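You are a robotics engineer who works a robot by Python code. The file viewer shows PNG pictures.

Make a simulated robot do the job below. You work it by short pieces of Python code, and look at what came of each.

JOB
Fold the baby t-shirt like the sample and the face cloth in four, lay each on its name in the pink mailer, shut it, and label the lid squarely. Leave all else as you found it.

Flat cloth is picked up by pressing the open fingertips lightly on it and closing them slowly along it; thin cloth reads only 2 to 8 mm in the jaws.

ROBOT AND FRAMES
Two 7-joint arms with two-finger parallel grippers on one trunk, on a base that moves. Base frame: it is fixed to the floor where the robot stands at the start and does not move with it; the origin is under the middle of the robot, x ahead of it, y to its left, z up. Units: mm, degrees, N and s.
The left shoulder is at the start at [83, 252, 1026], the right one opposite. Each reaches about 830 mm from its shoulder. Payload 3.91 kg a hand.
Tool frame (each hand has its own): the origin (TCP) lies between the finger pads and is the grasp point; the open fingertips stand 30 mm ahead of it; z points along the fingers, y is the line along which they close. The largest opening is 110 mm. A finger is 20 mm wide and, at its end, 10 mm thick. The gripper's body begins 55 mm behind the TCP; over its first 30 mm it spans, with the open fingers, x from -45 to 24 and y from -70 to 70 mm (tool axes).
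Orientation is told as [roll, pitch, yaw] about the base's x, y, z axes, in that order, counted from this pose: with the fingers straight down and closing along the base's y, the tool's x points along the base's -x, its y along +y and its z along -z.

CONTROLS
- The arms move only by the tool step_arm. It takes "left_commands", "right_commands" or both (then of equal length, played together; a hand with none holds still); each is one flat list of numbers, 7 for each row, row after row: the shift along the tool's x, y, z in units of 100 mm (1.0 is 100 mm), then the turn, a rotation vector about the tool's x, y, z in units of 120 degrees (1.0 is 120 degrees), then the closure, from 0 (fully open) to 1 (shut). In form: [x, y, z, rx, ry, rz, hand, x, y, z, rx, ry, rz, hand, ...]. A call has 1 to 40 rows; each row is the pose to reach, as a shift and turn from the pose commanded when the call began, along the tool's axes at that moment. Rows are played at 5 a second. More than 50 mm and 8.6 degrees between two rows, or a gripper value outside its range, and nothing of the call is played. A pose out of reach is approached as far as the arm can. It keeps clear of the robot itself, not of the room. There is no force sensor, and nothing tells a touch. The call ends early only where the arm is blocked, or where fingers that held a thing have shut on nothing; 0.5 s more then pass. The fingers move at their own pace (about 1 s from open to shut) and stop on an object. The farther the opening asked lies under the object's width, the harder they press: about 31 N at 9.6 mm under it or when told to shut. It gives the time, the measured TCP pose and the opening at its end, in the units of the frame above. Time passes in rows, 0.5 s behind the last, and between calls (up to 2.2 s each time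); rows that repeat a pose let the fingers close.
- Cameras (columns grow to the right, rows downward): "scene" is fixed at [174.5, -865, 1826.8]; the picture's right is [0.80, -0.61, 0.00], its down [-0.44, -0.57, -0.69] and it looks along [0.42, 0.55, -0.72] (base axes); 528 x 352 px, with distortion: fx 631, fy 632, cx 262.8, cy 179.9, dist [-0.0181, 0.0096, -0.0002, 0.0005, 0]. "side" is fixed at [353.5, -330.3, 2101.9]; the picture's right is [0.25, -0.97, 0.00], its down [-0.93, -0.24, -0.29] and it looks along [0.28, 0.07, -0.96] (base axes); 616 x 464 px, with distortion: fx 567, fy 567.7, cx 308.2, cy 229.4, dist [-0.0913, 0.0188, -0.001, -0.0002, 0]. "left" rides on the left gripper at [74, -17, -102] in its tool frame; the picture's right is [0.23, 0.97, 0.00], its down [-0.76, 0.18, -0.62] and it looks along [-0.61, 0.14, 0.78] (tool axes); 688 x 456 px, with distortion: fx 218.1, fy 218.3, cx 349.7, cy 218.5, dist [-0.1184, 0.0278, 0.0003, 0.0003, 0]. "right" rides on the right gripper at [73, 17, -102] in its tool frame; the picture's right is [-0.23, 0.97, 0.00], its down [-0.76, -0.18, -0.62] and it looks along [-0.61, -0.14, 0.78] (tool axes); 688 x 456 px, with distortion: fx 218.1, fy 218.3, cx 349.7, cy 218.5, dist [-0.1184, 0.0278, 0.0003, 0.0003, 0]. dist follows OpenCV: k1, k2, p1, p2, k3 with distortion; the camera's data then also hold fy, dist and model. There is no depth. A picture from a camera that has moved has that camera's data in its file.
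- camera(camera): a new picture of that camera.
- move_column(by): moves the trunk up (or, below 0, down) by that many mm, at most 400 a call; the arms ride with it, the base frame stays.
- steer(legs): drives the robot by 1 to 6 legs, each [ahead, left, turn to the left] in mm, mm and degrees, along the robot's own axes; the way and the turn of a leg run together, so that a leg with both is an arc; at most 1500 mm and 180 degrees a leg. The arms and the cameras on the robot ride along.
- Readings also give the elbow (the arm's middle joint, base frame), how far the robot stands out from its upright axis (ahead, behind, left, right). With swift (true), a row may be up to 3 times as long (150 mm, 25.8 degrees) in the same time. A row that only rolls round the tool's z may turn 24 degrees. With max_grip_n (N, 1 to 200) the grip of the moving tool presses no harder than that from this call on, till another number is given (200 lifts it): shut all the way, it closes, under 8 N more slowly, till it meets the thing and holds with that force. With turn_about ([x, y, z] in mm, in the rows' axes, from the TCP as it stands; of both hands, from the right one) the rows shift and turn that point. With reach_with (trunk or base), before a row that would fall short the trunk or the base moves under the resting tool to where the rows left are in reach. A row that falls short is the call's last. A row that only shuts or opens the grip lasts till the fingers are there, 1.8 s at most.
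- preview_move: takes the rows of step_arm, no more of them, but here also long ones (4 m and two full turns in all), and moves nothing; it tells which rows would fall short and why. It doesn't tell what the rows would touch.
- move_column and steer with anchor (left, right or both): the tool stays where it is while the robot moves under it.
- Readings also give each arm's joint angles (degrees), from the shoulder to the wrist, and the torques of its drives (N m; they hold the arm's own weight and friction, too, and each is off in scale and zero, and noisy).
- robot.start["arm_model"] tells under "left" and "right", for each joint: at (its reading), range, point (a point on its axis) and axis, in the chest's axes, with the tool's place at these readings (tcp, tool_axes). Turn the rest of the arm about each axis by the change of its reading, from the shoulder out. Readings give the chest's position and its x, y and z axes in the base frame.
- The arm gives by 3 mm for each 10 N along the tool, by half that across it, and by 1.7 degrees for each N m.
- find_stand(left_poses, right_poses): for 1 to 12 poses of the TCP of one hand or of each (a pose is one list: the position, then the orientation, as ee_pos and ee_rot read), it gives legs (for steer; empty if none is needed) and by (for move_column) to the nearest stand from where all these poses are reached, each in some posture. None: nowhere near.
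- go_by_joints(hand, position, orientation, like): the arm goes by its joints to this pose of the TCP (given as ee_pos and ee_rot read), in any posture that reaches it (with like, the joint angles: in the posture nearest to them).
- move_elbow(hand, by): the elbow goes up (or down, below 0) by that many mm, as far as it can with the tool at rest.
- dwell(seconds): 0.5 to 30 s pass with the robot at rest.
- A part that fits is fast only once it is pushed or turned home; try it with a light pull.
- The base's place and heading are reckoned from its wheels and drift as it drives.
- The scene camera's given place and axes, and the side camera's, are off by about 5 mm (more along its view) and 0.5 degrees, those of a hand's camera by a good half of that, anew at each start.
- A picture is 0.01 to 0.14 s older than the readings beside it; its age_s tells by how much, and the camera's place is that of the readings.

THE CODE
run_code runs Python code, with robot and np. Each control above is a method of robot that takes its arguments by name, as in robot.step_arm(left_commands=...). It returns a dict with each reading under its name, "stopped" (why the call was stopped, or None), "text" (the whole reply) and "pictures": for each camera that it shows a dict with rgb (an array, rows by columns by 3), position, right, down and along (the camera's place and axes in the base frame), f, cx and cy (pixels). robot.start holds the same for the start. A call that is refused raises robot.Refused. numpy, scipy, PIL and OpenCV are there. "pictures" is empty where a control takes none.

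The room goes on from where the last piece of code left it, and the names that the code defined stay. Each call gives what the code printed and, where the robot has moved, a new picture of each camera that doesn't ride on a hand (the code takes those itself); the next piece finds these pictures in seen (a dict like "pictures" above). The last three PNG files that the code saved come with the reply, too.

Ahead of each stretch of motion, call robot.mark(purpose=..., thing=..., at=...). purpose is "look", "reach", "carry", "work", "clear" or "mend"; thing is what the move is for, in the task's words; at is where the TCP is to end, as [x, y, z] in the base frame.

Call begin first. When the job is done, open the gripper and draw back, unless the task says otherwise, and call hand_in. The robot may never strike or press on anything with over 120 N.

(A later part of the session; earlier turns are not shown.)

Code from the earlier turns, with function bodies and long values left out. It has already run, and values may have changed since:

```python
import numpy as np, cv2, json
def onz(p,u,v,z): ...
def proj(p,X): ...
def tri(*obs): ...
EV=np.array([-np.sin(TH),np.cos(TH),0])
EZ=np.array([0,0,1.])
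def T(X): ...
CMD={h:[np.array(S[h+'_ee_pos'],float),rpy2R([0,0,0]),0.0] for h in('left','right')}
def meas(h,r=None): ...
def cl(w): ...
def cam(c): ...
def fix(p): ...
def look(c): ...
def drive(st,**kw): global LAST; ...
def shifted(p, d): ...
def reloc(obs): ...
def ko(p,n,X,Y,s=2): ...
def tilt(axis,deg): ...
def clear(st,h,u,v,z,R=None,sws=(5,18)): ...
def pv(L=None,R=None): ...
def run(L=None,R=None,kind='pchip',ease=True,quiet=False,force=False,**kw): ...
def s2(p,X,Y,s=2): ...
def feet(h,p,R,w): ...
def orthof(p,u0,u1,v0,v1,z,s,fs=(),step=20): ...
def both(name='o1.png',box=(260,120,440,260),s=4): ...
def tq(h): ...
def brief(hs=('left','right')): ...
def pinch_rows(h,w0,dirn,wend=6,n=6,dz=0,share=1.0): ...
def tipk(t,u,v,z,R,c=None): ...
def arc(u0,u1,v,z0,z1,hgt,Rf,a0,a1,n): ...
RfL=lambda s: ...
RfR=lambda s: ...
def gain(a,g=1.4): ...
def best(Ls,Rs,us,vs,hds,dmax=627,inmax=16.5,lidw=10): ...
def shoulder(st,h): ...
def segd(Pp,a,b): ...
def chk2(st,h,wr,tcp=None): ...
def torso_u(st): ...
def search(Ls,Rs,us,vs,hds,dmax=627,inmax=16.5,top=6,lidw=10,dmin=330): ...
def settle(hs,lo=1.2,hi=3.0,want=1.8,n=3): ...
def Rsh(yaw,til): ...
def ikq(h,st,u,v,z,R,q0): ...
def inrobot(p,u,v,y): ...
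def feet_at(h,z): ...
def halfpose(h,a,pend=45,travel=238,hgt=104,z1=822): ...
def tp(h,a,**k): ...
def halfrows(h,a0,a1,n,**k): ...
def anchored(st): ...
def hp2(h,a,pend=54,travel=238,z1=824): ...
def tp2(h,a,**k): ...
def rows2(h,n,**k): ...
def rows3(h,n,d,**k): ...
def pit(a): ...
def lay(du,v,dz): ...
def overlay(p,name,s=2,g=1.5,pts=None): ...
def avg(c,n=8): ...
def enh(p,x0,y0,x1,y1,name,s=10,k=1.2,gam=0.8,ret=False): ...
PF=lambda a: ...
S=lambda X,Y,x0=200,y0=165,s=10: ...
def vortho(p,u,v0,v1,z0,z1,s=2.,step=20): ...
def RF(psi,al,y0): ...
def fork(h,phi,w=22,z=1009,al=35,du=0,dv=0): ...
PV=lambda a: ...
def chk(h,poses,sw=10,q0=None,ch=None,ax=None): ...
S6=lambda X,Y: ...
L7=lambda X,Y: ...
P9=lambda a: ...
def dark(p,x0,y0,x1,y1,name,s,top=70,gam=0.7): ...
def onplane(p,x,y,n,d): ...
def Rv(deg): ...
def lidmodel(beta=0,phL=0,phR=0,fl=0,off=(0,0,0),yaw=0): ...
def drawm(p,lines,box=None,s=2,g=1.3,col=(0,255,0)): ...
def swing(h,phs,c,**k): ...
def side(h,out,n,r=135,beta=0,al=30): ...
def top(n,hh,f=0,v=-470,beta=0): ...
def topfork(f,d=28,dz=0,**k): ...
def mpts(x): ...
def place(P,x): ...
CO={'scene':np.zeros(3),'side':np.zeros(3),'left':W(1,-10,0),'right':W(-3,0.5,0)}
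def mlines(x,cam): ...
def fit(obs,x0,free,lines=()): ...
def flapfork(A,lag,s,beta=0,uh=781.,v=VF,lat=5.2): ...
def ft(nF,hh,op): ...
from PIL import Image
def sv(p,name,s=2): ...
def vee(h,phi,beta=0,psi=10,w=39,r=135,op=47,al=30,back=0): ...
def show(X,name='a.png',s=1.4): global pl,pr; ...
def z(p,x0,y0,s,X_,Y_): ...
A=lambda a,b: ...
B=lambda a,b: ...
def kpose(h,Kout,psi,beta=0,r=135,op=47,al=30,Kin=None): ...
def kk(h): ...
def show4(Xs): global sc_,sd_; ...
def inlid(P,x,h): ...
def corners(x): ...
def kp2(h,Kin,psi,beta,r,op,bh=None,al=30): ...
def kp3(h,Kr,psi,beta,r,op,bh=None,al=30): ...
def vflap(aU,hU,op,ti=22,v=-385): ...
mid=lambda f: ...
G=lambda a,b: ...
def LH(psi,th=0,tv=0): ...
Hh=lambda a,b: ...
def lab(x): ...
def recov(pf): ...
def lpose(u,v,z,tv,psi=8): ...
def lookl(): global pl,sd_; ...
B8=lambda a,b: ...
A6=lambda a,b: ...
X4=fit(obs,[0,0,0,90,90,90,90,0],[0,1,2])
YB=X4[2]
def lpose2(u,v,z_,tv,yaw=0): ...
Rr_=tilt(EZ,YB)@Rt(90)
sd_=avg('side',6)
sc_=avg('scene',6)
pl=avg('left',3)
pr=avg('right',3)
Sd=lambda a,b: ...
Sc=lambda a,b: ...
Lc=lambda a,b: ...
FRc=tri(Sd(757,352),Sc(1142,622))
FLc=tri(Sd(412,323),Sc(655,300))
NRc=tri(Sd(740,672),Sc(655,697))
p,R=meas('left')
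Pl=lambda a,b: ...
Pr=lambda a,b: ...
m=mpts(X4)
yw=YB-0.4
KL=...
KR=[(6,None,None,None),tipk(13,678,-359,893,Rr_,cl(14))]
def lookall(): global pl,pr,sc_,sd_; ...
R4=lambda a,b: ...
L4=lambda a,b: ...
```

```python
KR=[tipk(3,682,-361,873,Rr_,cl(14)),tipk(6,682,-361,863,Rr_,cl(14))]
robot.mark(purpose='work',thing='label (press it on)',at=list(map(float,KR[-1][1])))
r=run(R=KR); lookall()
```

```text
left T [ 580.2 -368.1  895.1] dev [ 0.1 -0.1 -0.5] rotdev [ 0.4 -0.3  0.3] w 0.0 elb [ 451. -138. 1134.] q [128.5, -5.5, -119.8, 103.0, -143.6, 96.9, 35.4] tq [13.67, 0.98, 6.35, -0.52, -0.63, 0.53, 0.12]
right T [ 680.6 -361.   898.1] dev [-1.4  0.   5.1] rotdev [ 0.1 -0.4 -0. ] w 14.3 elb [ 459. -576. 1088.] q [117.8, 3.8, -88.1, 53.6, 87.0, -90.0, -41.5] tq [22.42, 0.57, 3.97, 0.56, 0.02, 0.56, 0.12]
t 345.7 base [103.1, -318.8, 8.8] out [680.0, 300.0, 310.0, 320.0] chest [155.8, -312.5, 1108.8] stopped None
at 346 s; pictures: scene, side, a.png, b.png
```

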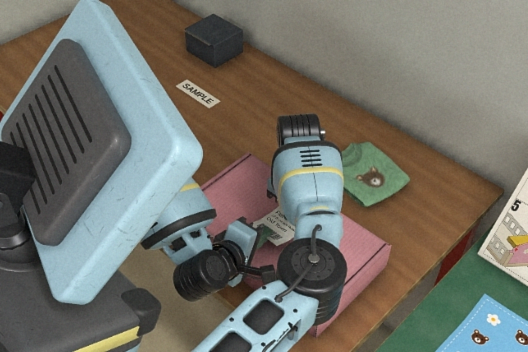

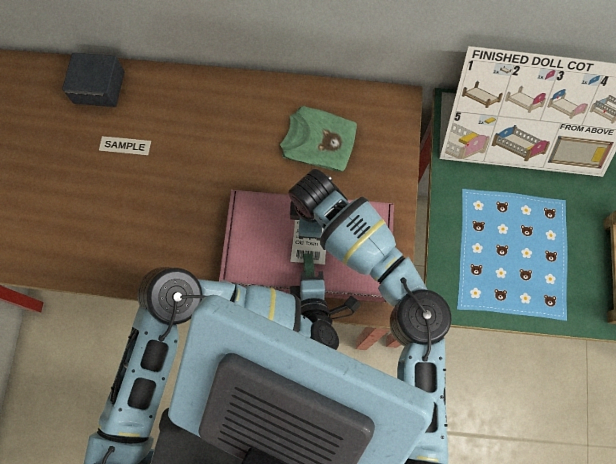

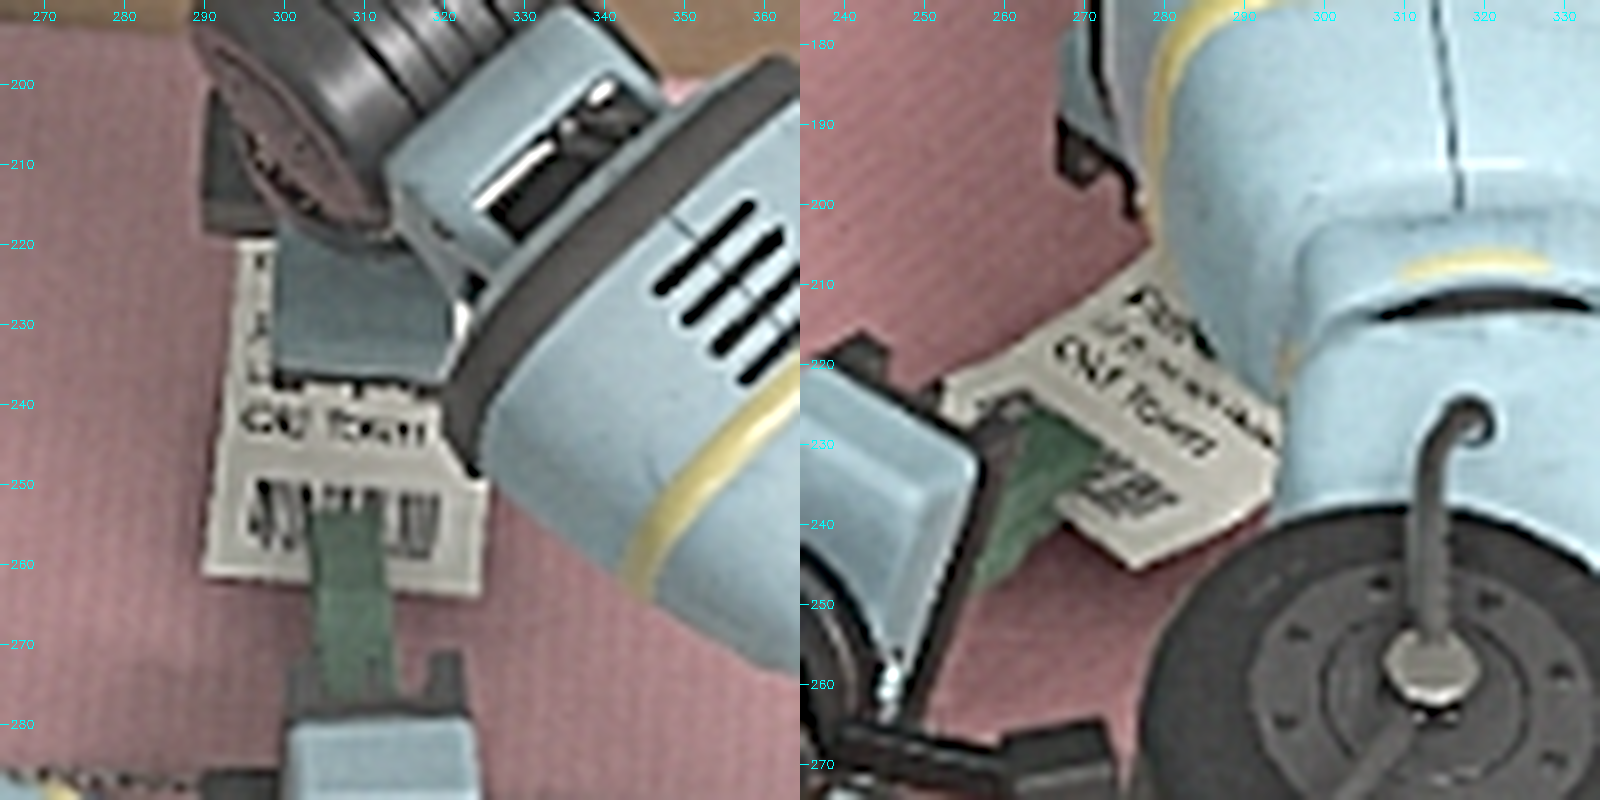

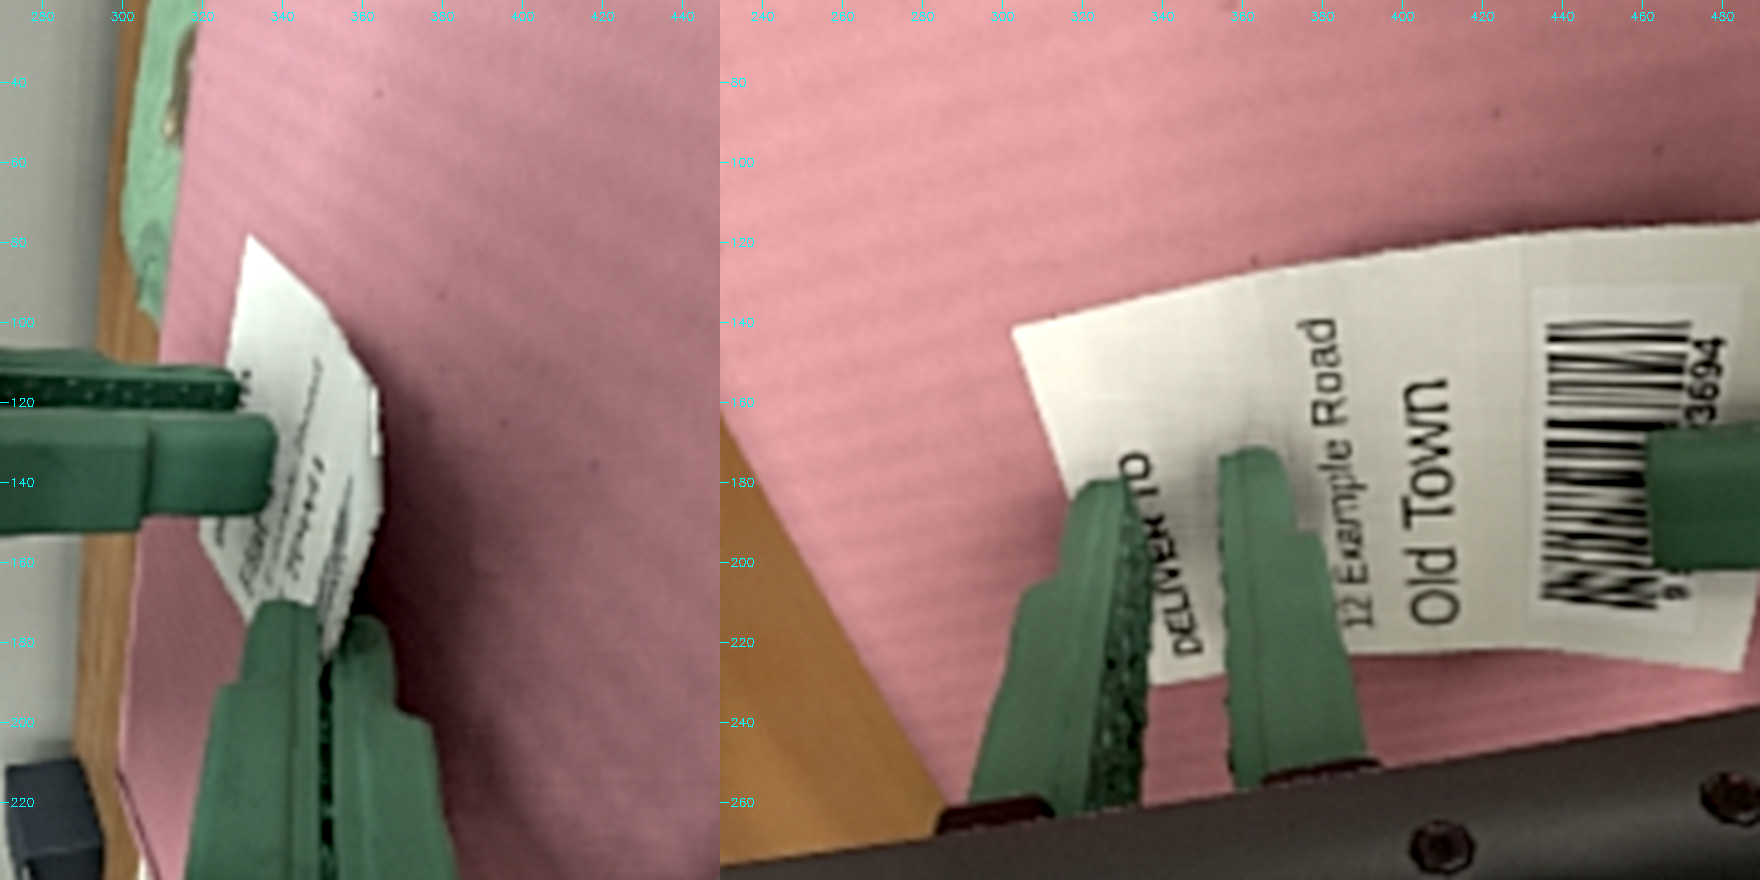

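```python
p0,Rl0=CMD['left'][0].copy(),CMD['left'][1].copy()
KL=[(3,p0-4*Rl0[:,1],Rl0,cl(13)),(4,p0-4*Rl0[:,1]-3*Rl0[:,2],Rl0,cl(13)),(8,p0-4*Rl0[:,1]-42*Rl0[:,2],Rl0,cl(13))]
pe,Re=lpose2(560,-150,975,35,-25); KL+=[(11,p0-55*Rl0[:,2]+22*EZ+45*EV,tilt(EZ,-4)@Rl0,cl(35)),(18,pe,Re,cl(100))]
KR=[tipk(2,682,-361,865.5,Rr_,cl(14))]
robot.mark(purpose='clear',thing='label',at=list(map(float,pe)))
r=run(L=KL,R=KR,max_grip_n=200); lookall()
```

```text
left T [ 535.5 -144.   992.6] dev [-0.7 -0.5  0.6] rotdev [ 0.1 -0.3 -0.1] w 100.4 elb [ 309.  184. 1184.] q [149.3, 56.8, -122.0, 143.0, -145.1, 61.1, -4.9] tq [9.67, -3.05, 5.85, -0.7, -0.67, 0.25, 0.08]
right T [ 680.4 -361.   898.1] dev [-1.6  0.   2.6] rotdev [ 0.1 -0.3 -0. ] w 14.3 elb [ 459. -576. 1087.] q [117.9, 3.8, -87.9, 53.7, 87.0, -90.2, -41.5] tq [27.0, 0.04, 4.69, 0.27, 0.03, 0.14, 0.06]
t 349.9 base [103.1, -318.8, 8.8] out [680.0, 300.0, 590.0, 320.0] chest [156.3, -312.3, 1108.0] stopped None
at 350 s; pictures: scene, side, a.png, b.png
```

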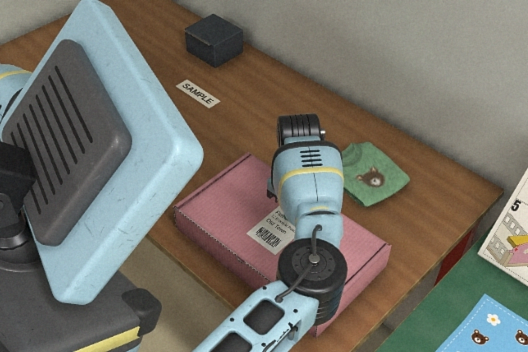

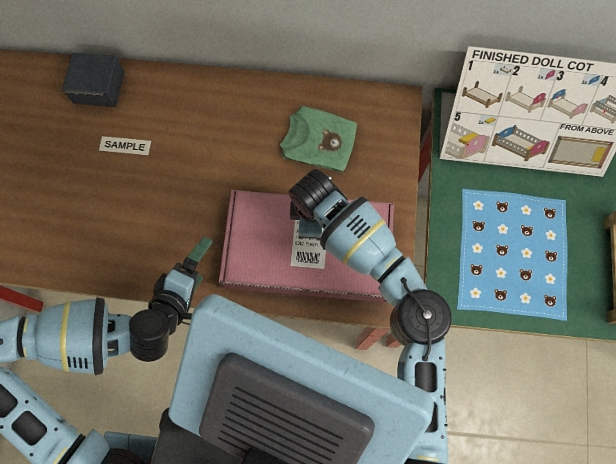

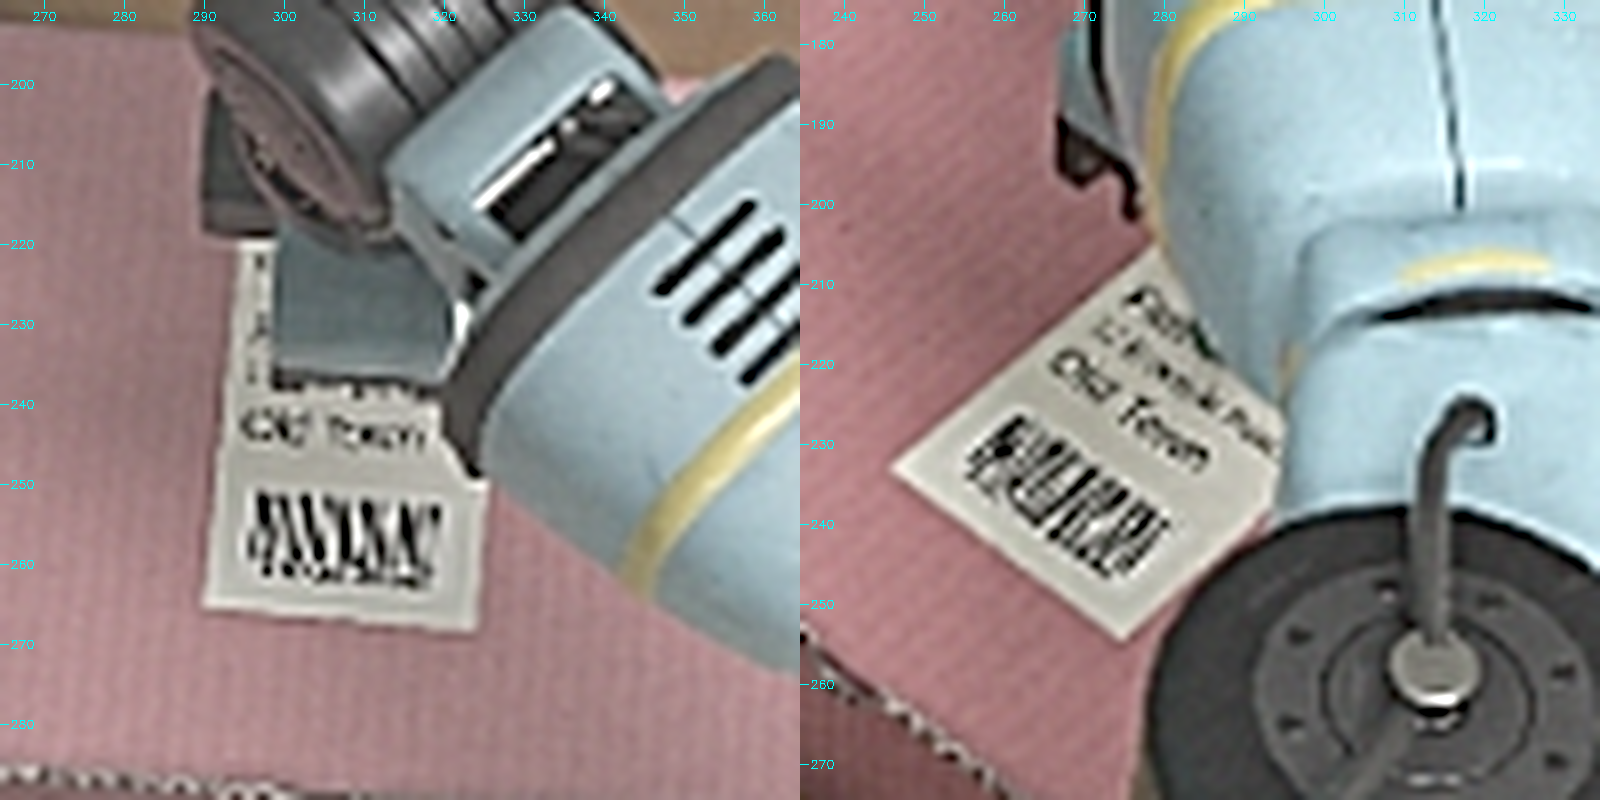

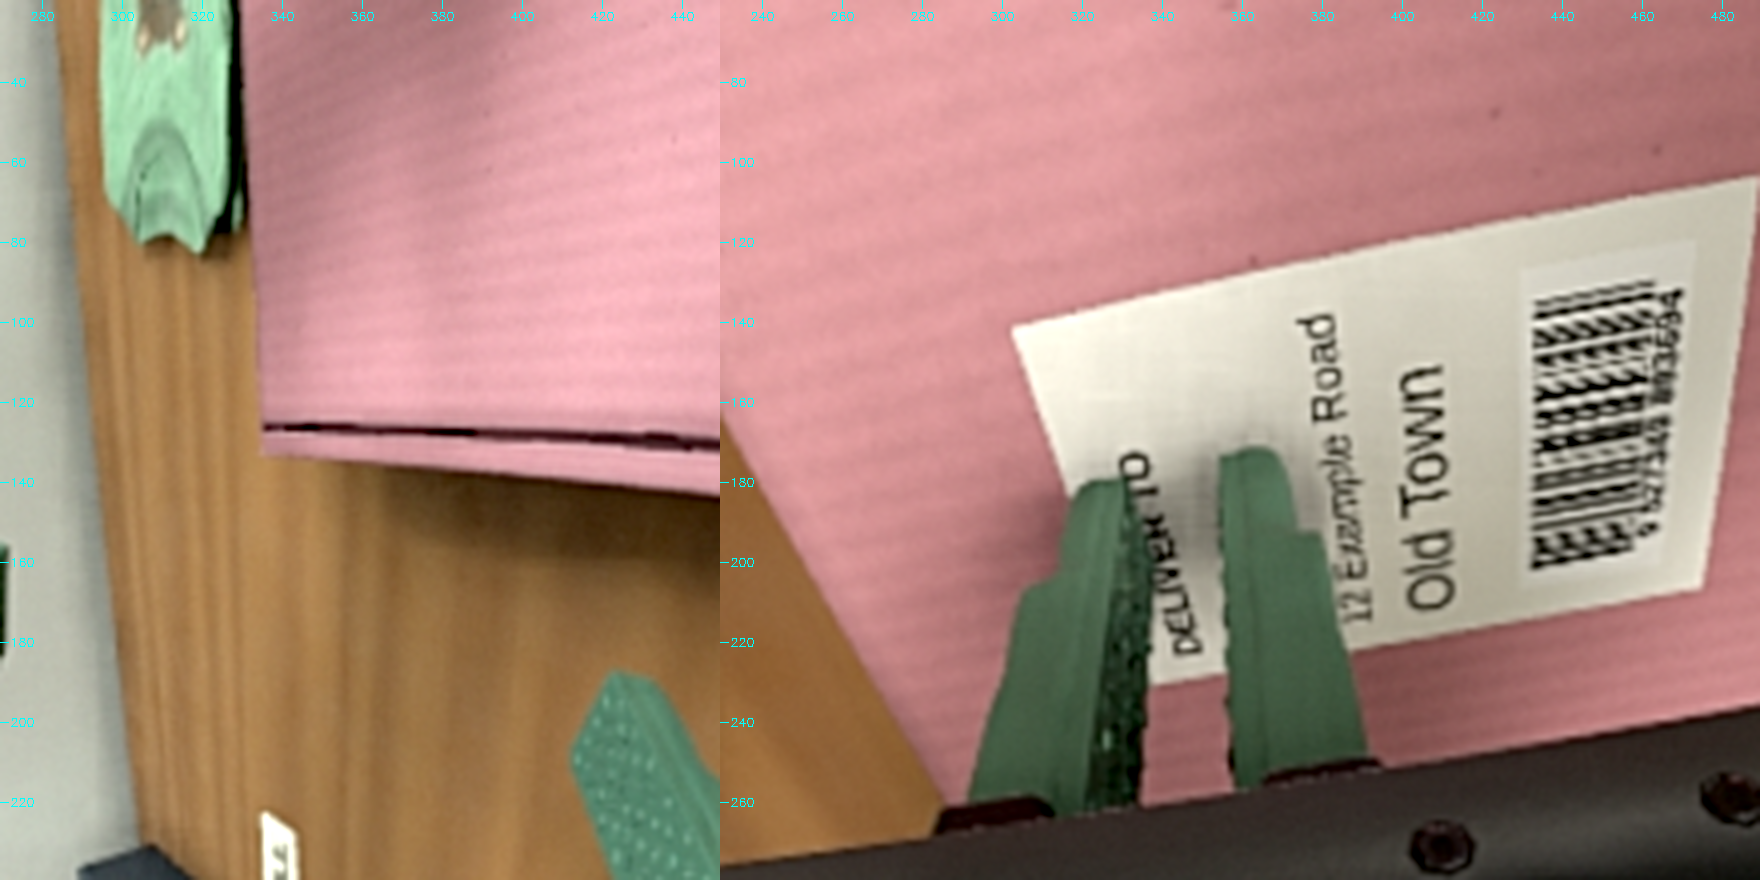

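```python
KR=[tipk(2,680,-361,877,Rr_,cl(14)),tipk(5,645,-361.5,877,Rr_,cl(14)),tipk(8,644,-361.5,864,Rr_,cl(14)),tipk(9,644,-361.5,864,Rr_,cl(14))]
robot.mark(purpose='work',thing='label (press it on)',at=list(map(float,KR[-1][1])))
r=run(R=KR)
KR=[tipk(2,642,-361.5,877,Rr_,cl(14)),tipk(5,606.5,-362,877,Rr_,cl(14)),tipk(8,605.5,-362,864,Rr_,cl(14)),tipk(9,605.5,-362,864,Rr_,cl(14))]
robot.mark(purpose='work',thing='label (press it on)',at=list(map(float,KR[-1][1])))
r=run(R=KR); pr=avg('right',3); sv(pr,'c.png',2)
```

```text
left T [ 535.1 -144.1  992.9] dev [-1.1 -0.6  0.9] rotdev [ 0.2 -0.3  0. ] w 100.4 elb [ 309.  184. 1185.] q [149.2, 56.7, -122.1, 143.0, -145.2, 61.2, -4.8] tq [9.04, -2.98, 5.98, -0.74, -0.68, 0.16, 0.04]
right T [ 643.3 -361.7  897.2] dev [-0.7 -0.2  3.2] rotdev [ 0.2 -0.3 -0. ] w 14.3 elb [ 458. -609. 1087.] q [117.7, 9.4, -88.5, 68.2, 87.3, -90.0, -32.5] tq [26.13, 0.59, 5.22, 0.61, 0.11, 0.1, 0.11]
t 351.9 base [103.0, -318.8, 8.8] out [650.0, 300.0, 590.0, 340.0] chest [155.9, -312.6, 1108.8] stopped None
left T [ 535.2 -144.   992.8] dev [-1.  -0.5  0.8] rotdev [ 0.1 -0.3  0. ] w 100.4 elb [ 309.  184. 1185.] q [149.2, 56.7, -122.1, 143.0, -145.2, 61.2, -4.8] tq [9.07, -3.1, 6.05, -0.72, -0.68, 0.15, 0.04]
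right T [ 605.3 -362.1  896.4] dev [-0.2 -0.1  2.4] rotdev [ 0.2 -0.3 -0. ] w 14.3 elb [ 456. -632. 1082.] q [116.8, 13.5, -87.7, 80.1, 86.6, -90.9, -24.7] tq [25.46, 0.35, 6.15, 0.84, -0.03, 0.19, 0.14]
t 353.8 base [103.0, -318.8, 8.8] out [610.0, 300.0, 590.0, 370.0] chest [156.0, -312.5, 1108.8] stopped None
at 354 s; pictures: scene, side, c.png
```

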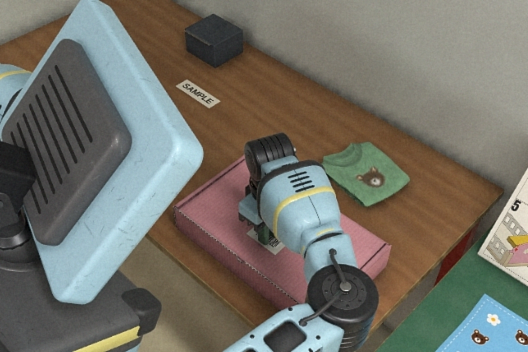

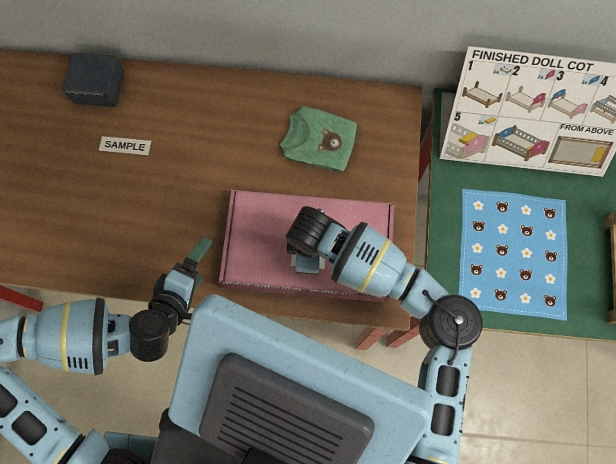

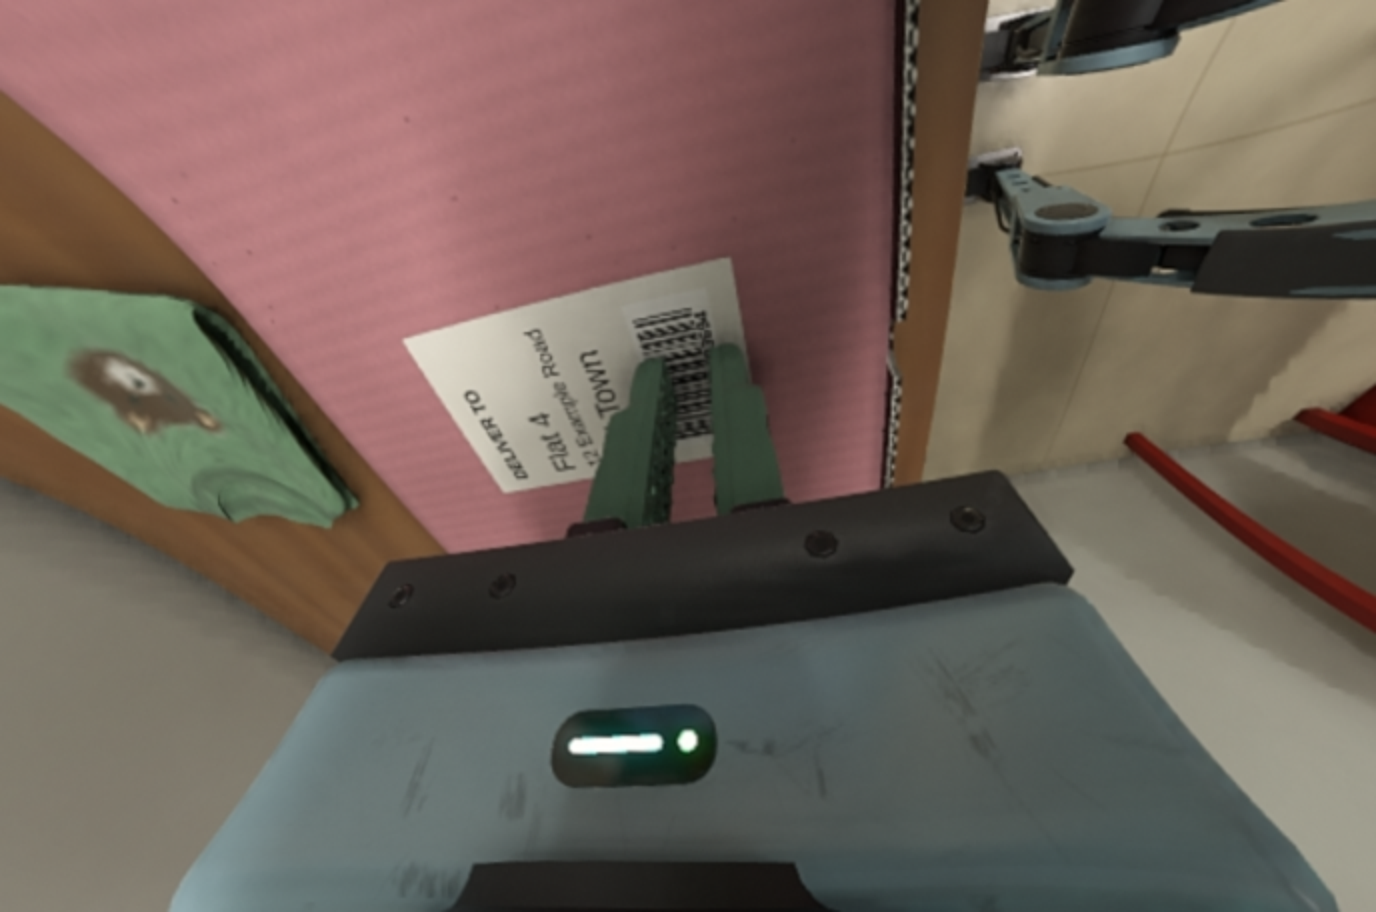

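```python
KR=[tipk(2,605.5,-362,862.5,Rr_,cl(14))]
robot.mark(purpose='work',thing='label (press it on)',at=list(map(float,KR[-1][1])))
r=run(R=KR)
Re_=tilt(EV,-20)@Rr_
KR=[tipk(3,605,-364,893,Rr_,cl(14)),tipk(7,570,-450,960,tilt(EV,-8)@Rr_,cl(70)),tipk(12,505,-600,990,Re_,cl(110))]
robot.mark(purpose='clear',thing='mailer',at=list(map(float,KR[-1][1])))
r=run(R=KR,L=[(6,None,None,cl(110))] if False else None)
sd_=avg('side',8); sc_=avg('scene',8); pr=avg('right',3); pl=avg('left',3)
enh(sd_,210,180,410,310,'a.png',s=8,k=0.8); enh(sc_,165,140,405,345,'b.png',s=6,k=0.8); sv(pr,'c.png',2)
```

```text
left T [ 535.  -144.1  992.8] dev [-1.2 -0.6  0.8] rotdev [ 0.2 -0.3  0. ] w 100.4 elb [ 309.  184. 1185.] q [149.2, 56.7, -122.1, 143.0, -145.2, 61.2, -4.8] tq [9.19, -2.86, 6.05, -0.74, -0.61, 0.16, 0.03]
right T [ 605.3 -362.1  896.3] dev [-0.2 -0.1  3.8] rotdev [ 0.2 -0.4 -0. ] w 14.3 elb [ 456. -632. 1082.] q [116.8, 13.5, -87.7, 80.2, 86.5, -90.9, -24.7] tq [24.45, 0.08, 5.14, 0.53, 0.01, 0.18, 0.06]
t 354.3 base [103.0, -318.8, 8.8] out [610.0, 300.0, 590.0, 370.0] chest [155.9, -312.6, 1108.8] stopped None
left T [ 535.5 -144.   992.5] dev [-0.7 -0.5  0.5] rotdev [ 0.1 -0.3  0. ] w 100.4 elb [ 309.  184. 1185.] q [149.2, 56.7, -122.1, 143.0, -145.3, 61.2, -4.7] tq [9.7, -2.99, 6.02, -0.62, -0.58, 0.23, 0.05]
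right T [ 494.4 -599.8 1018.5] dev [-0.3  0.2  0.3] rotdev [ 0.3 -0.1  0.1] w 109.9 elb [ 295. -870. 1128.] q [127.7, 64.0, -78.6, 131.2, 86.3, -93.5, -24.8] tq [16.94, -0.75, 6.07, -0.98, -0.16, 0.0, 0.11]
t 357.2 base [103.1, -318.7, 8.8] out [540.0, 300.0, 590.0, 600.0] chest [156.4, -312.5, 1109.0] stopped None
at 357 s; pictures: scene, side, a.png, b.png, c.png
```

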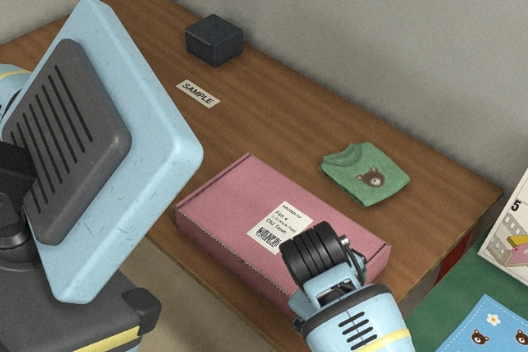

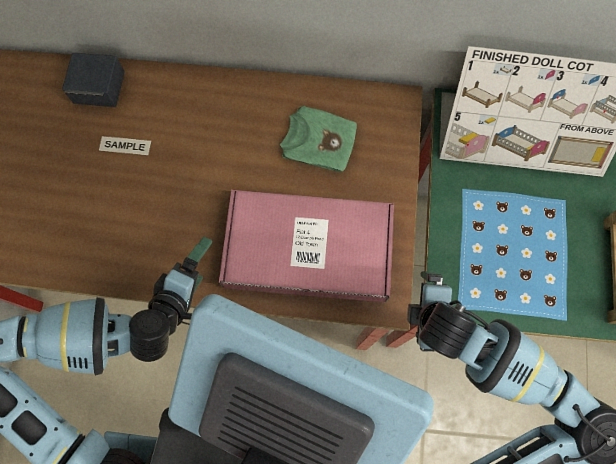

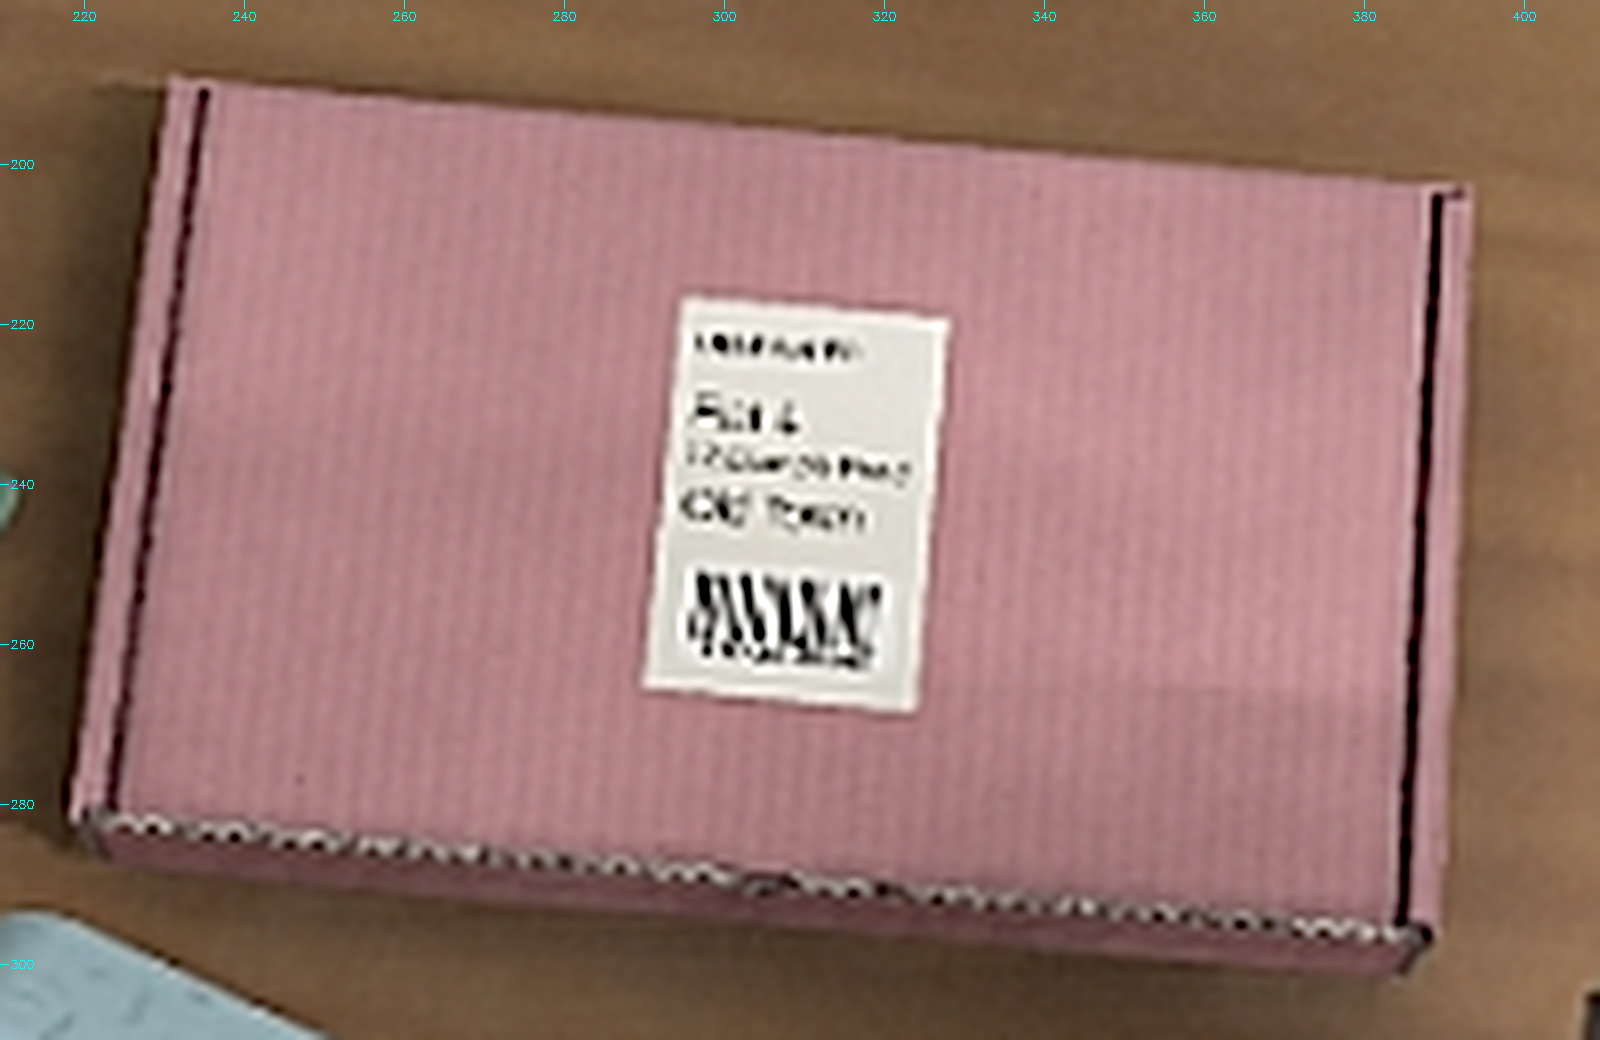

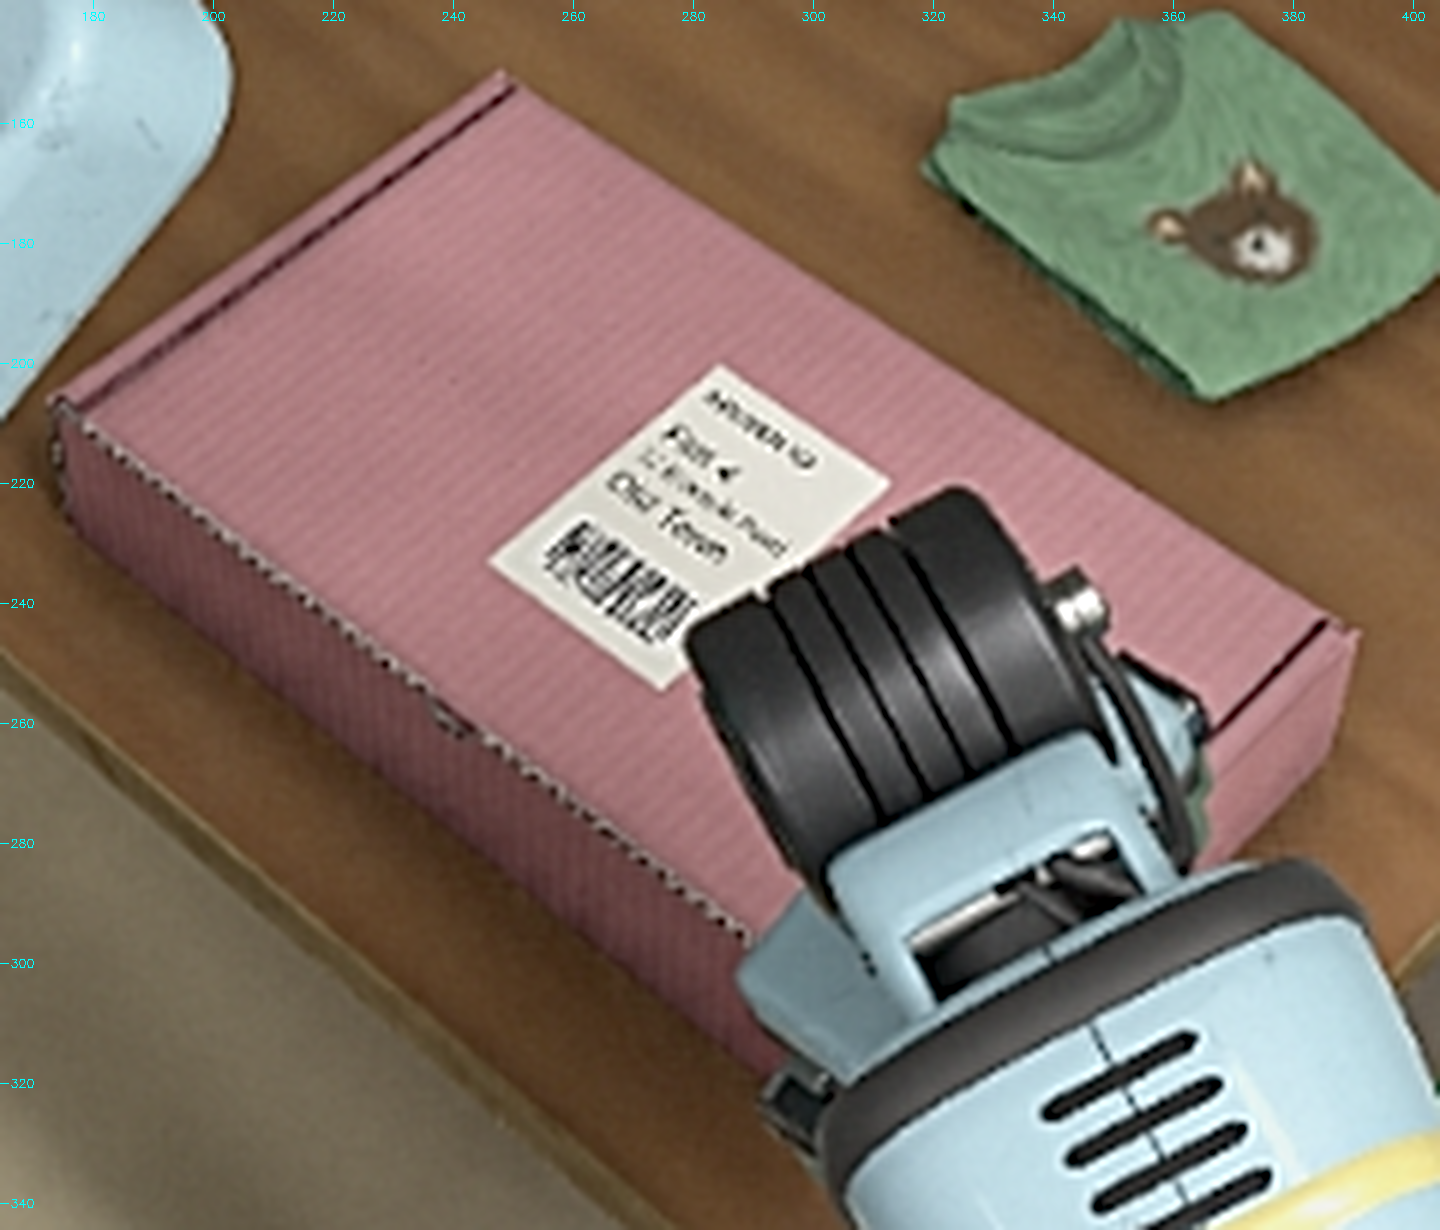

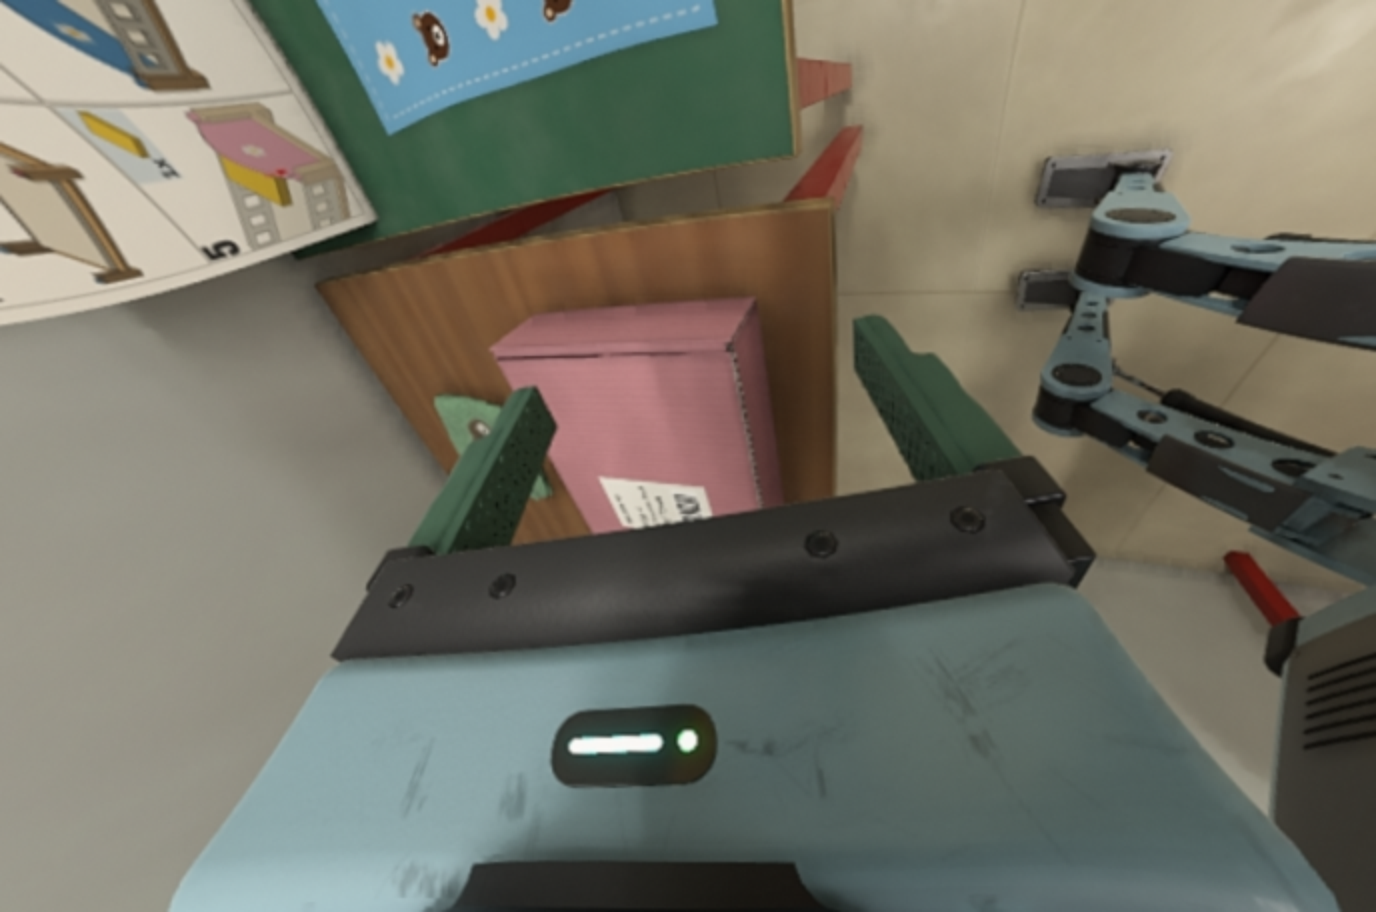

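```python
B8=lambda a,b:z(sd_,210,180,8,a,b); A6=lambda a,b:z(sc_,165,140,6,a,b)
pts={'lFL':(B8(682,296),A6(720,364)),'lFR':(B8(950,319),A6(892,483)),'lNL':(B8(642,687),A6(487,560)),'lNR':(B8(917,713),A6(662,691)),'FL':(B8(170,77),A6(501,70)),'FR':(B8(1474,187),A6(1361,632)),'NL':(B8(70,822),A6(47,402))}
Q={k:T(tri(*v)[0]) for k,v in pts.items()}; print({k:v.round(1) for k,v in Q.items()})
Q2={k:T(onz(*v[0],867)) for k,v in pts.items()}
hd=lambda a,b:np.degrees(np.arctan2(*(Q2[a]-Q2[b])[[1,0]]))
print('label',np.round([hd('lFL','lNL'),hd('lFR','lNR'),hd('lFL','lFR')-90,hd('lNL','lNR')-90],1),'box',np.round([hd('FL','NL'),hd('FL','FR')-90],1))
print('label centre',np.mean([Q2[k] for k in('lFL','lFR','lNL','lNR')],0).round(0),'box centre',((Q2['NL']+Q2['FR'])/2).round(0))
s0=robot.start['pictures']['side']['rgb']
Image.fromarray(np.hstack([s0,sd_['rgb']])).resize((1848,696),Image.BICUBIC).save('a.png')
```

```text
{'lFL': array([ 703.4, -320.2,  865.6]), 'lFR': array([ 704.4, -396.9,  865.6]), 'lNL': array([ 588.9, -321.7,  862.4]), 'lNR': array([ 589.7, -399. ,  862.6]), 'FL': array([ 754.2, -164.5,  865.6]), 'FR': array([ 761.8, -544.8,  864.6]), 'NL': array([ 533. , -168.2,  864.2])}
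label [0.9 0.9 1.  0.6] box [1.1 1. ]
label centre [ 646. -360.  867.] box centre [ 646. -356.  867.]
at 357 s; pictures: a.png
```

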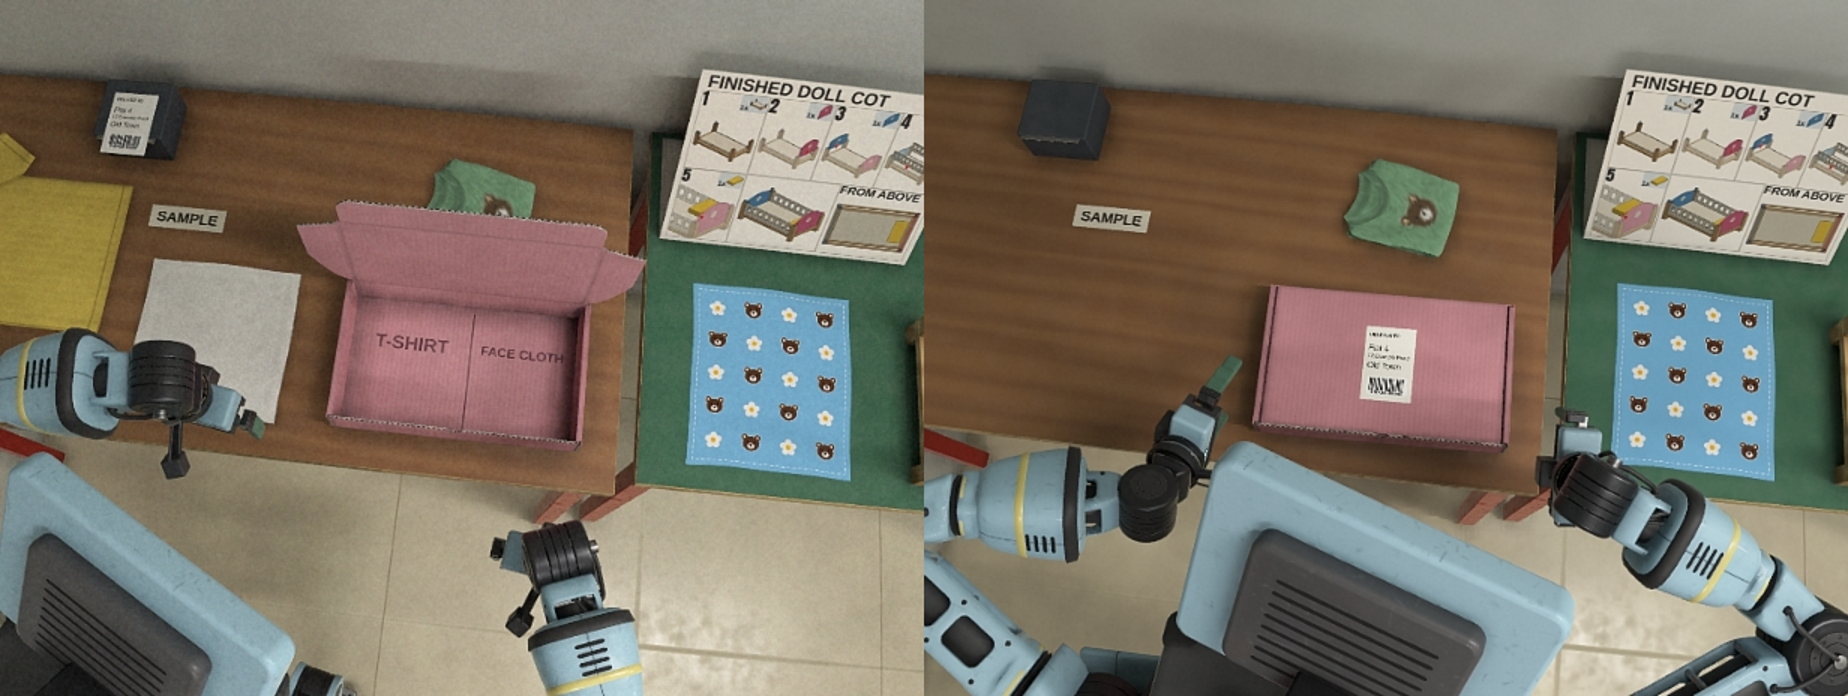

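Request:
hand_in()

```text
Handed in.
```

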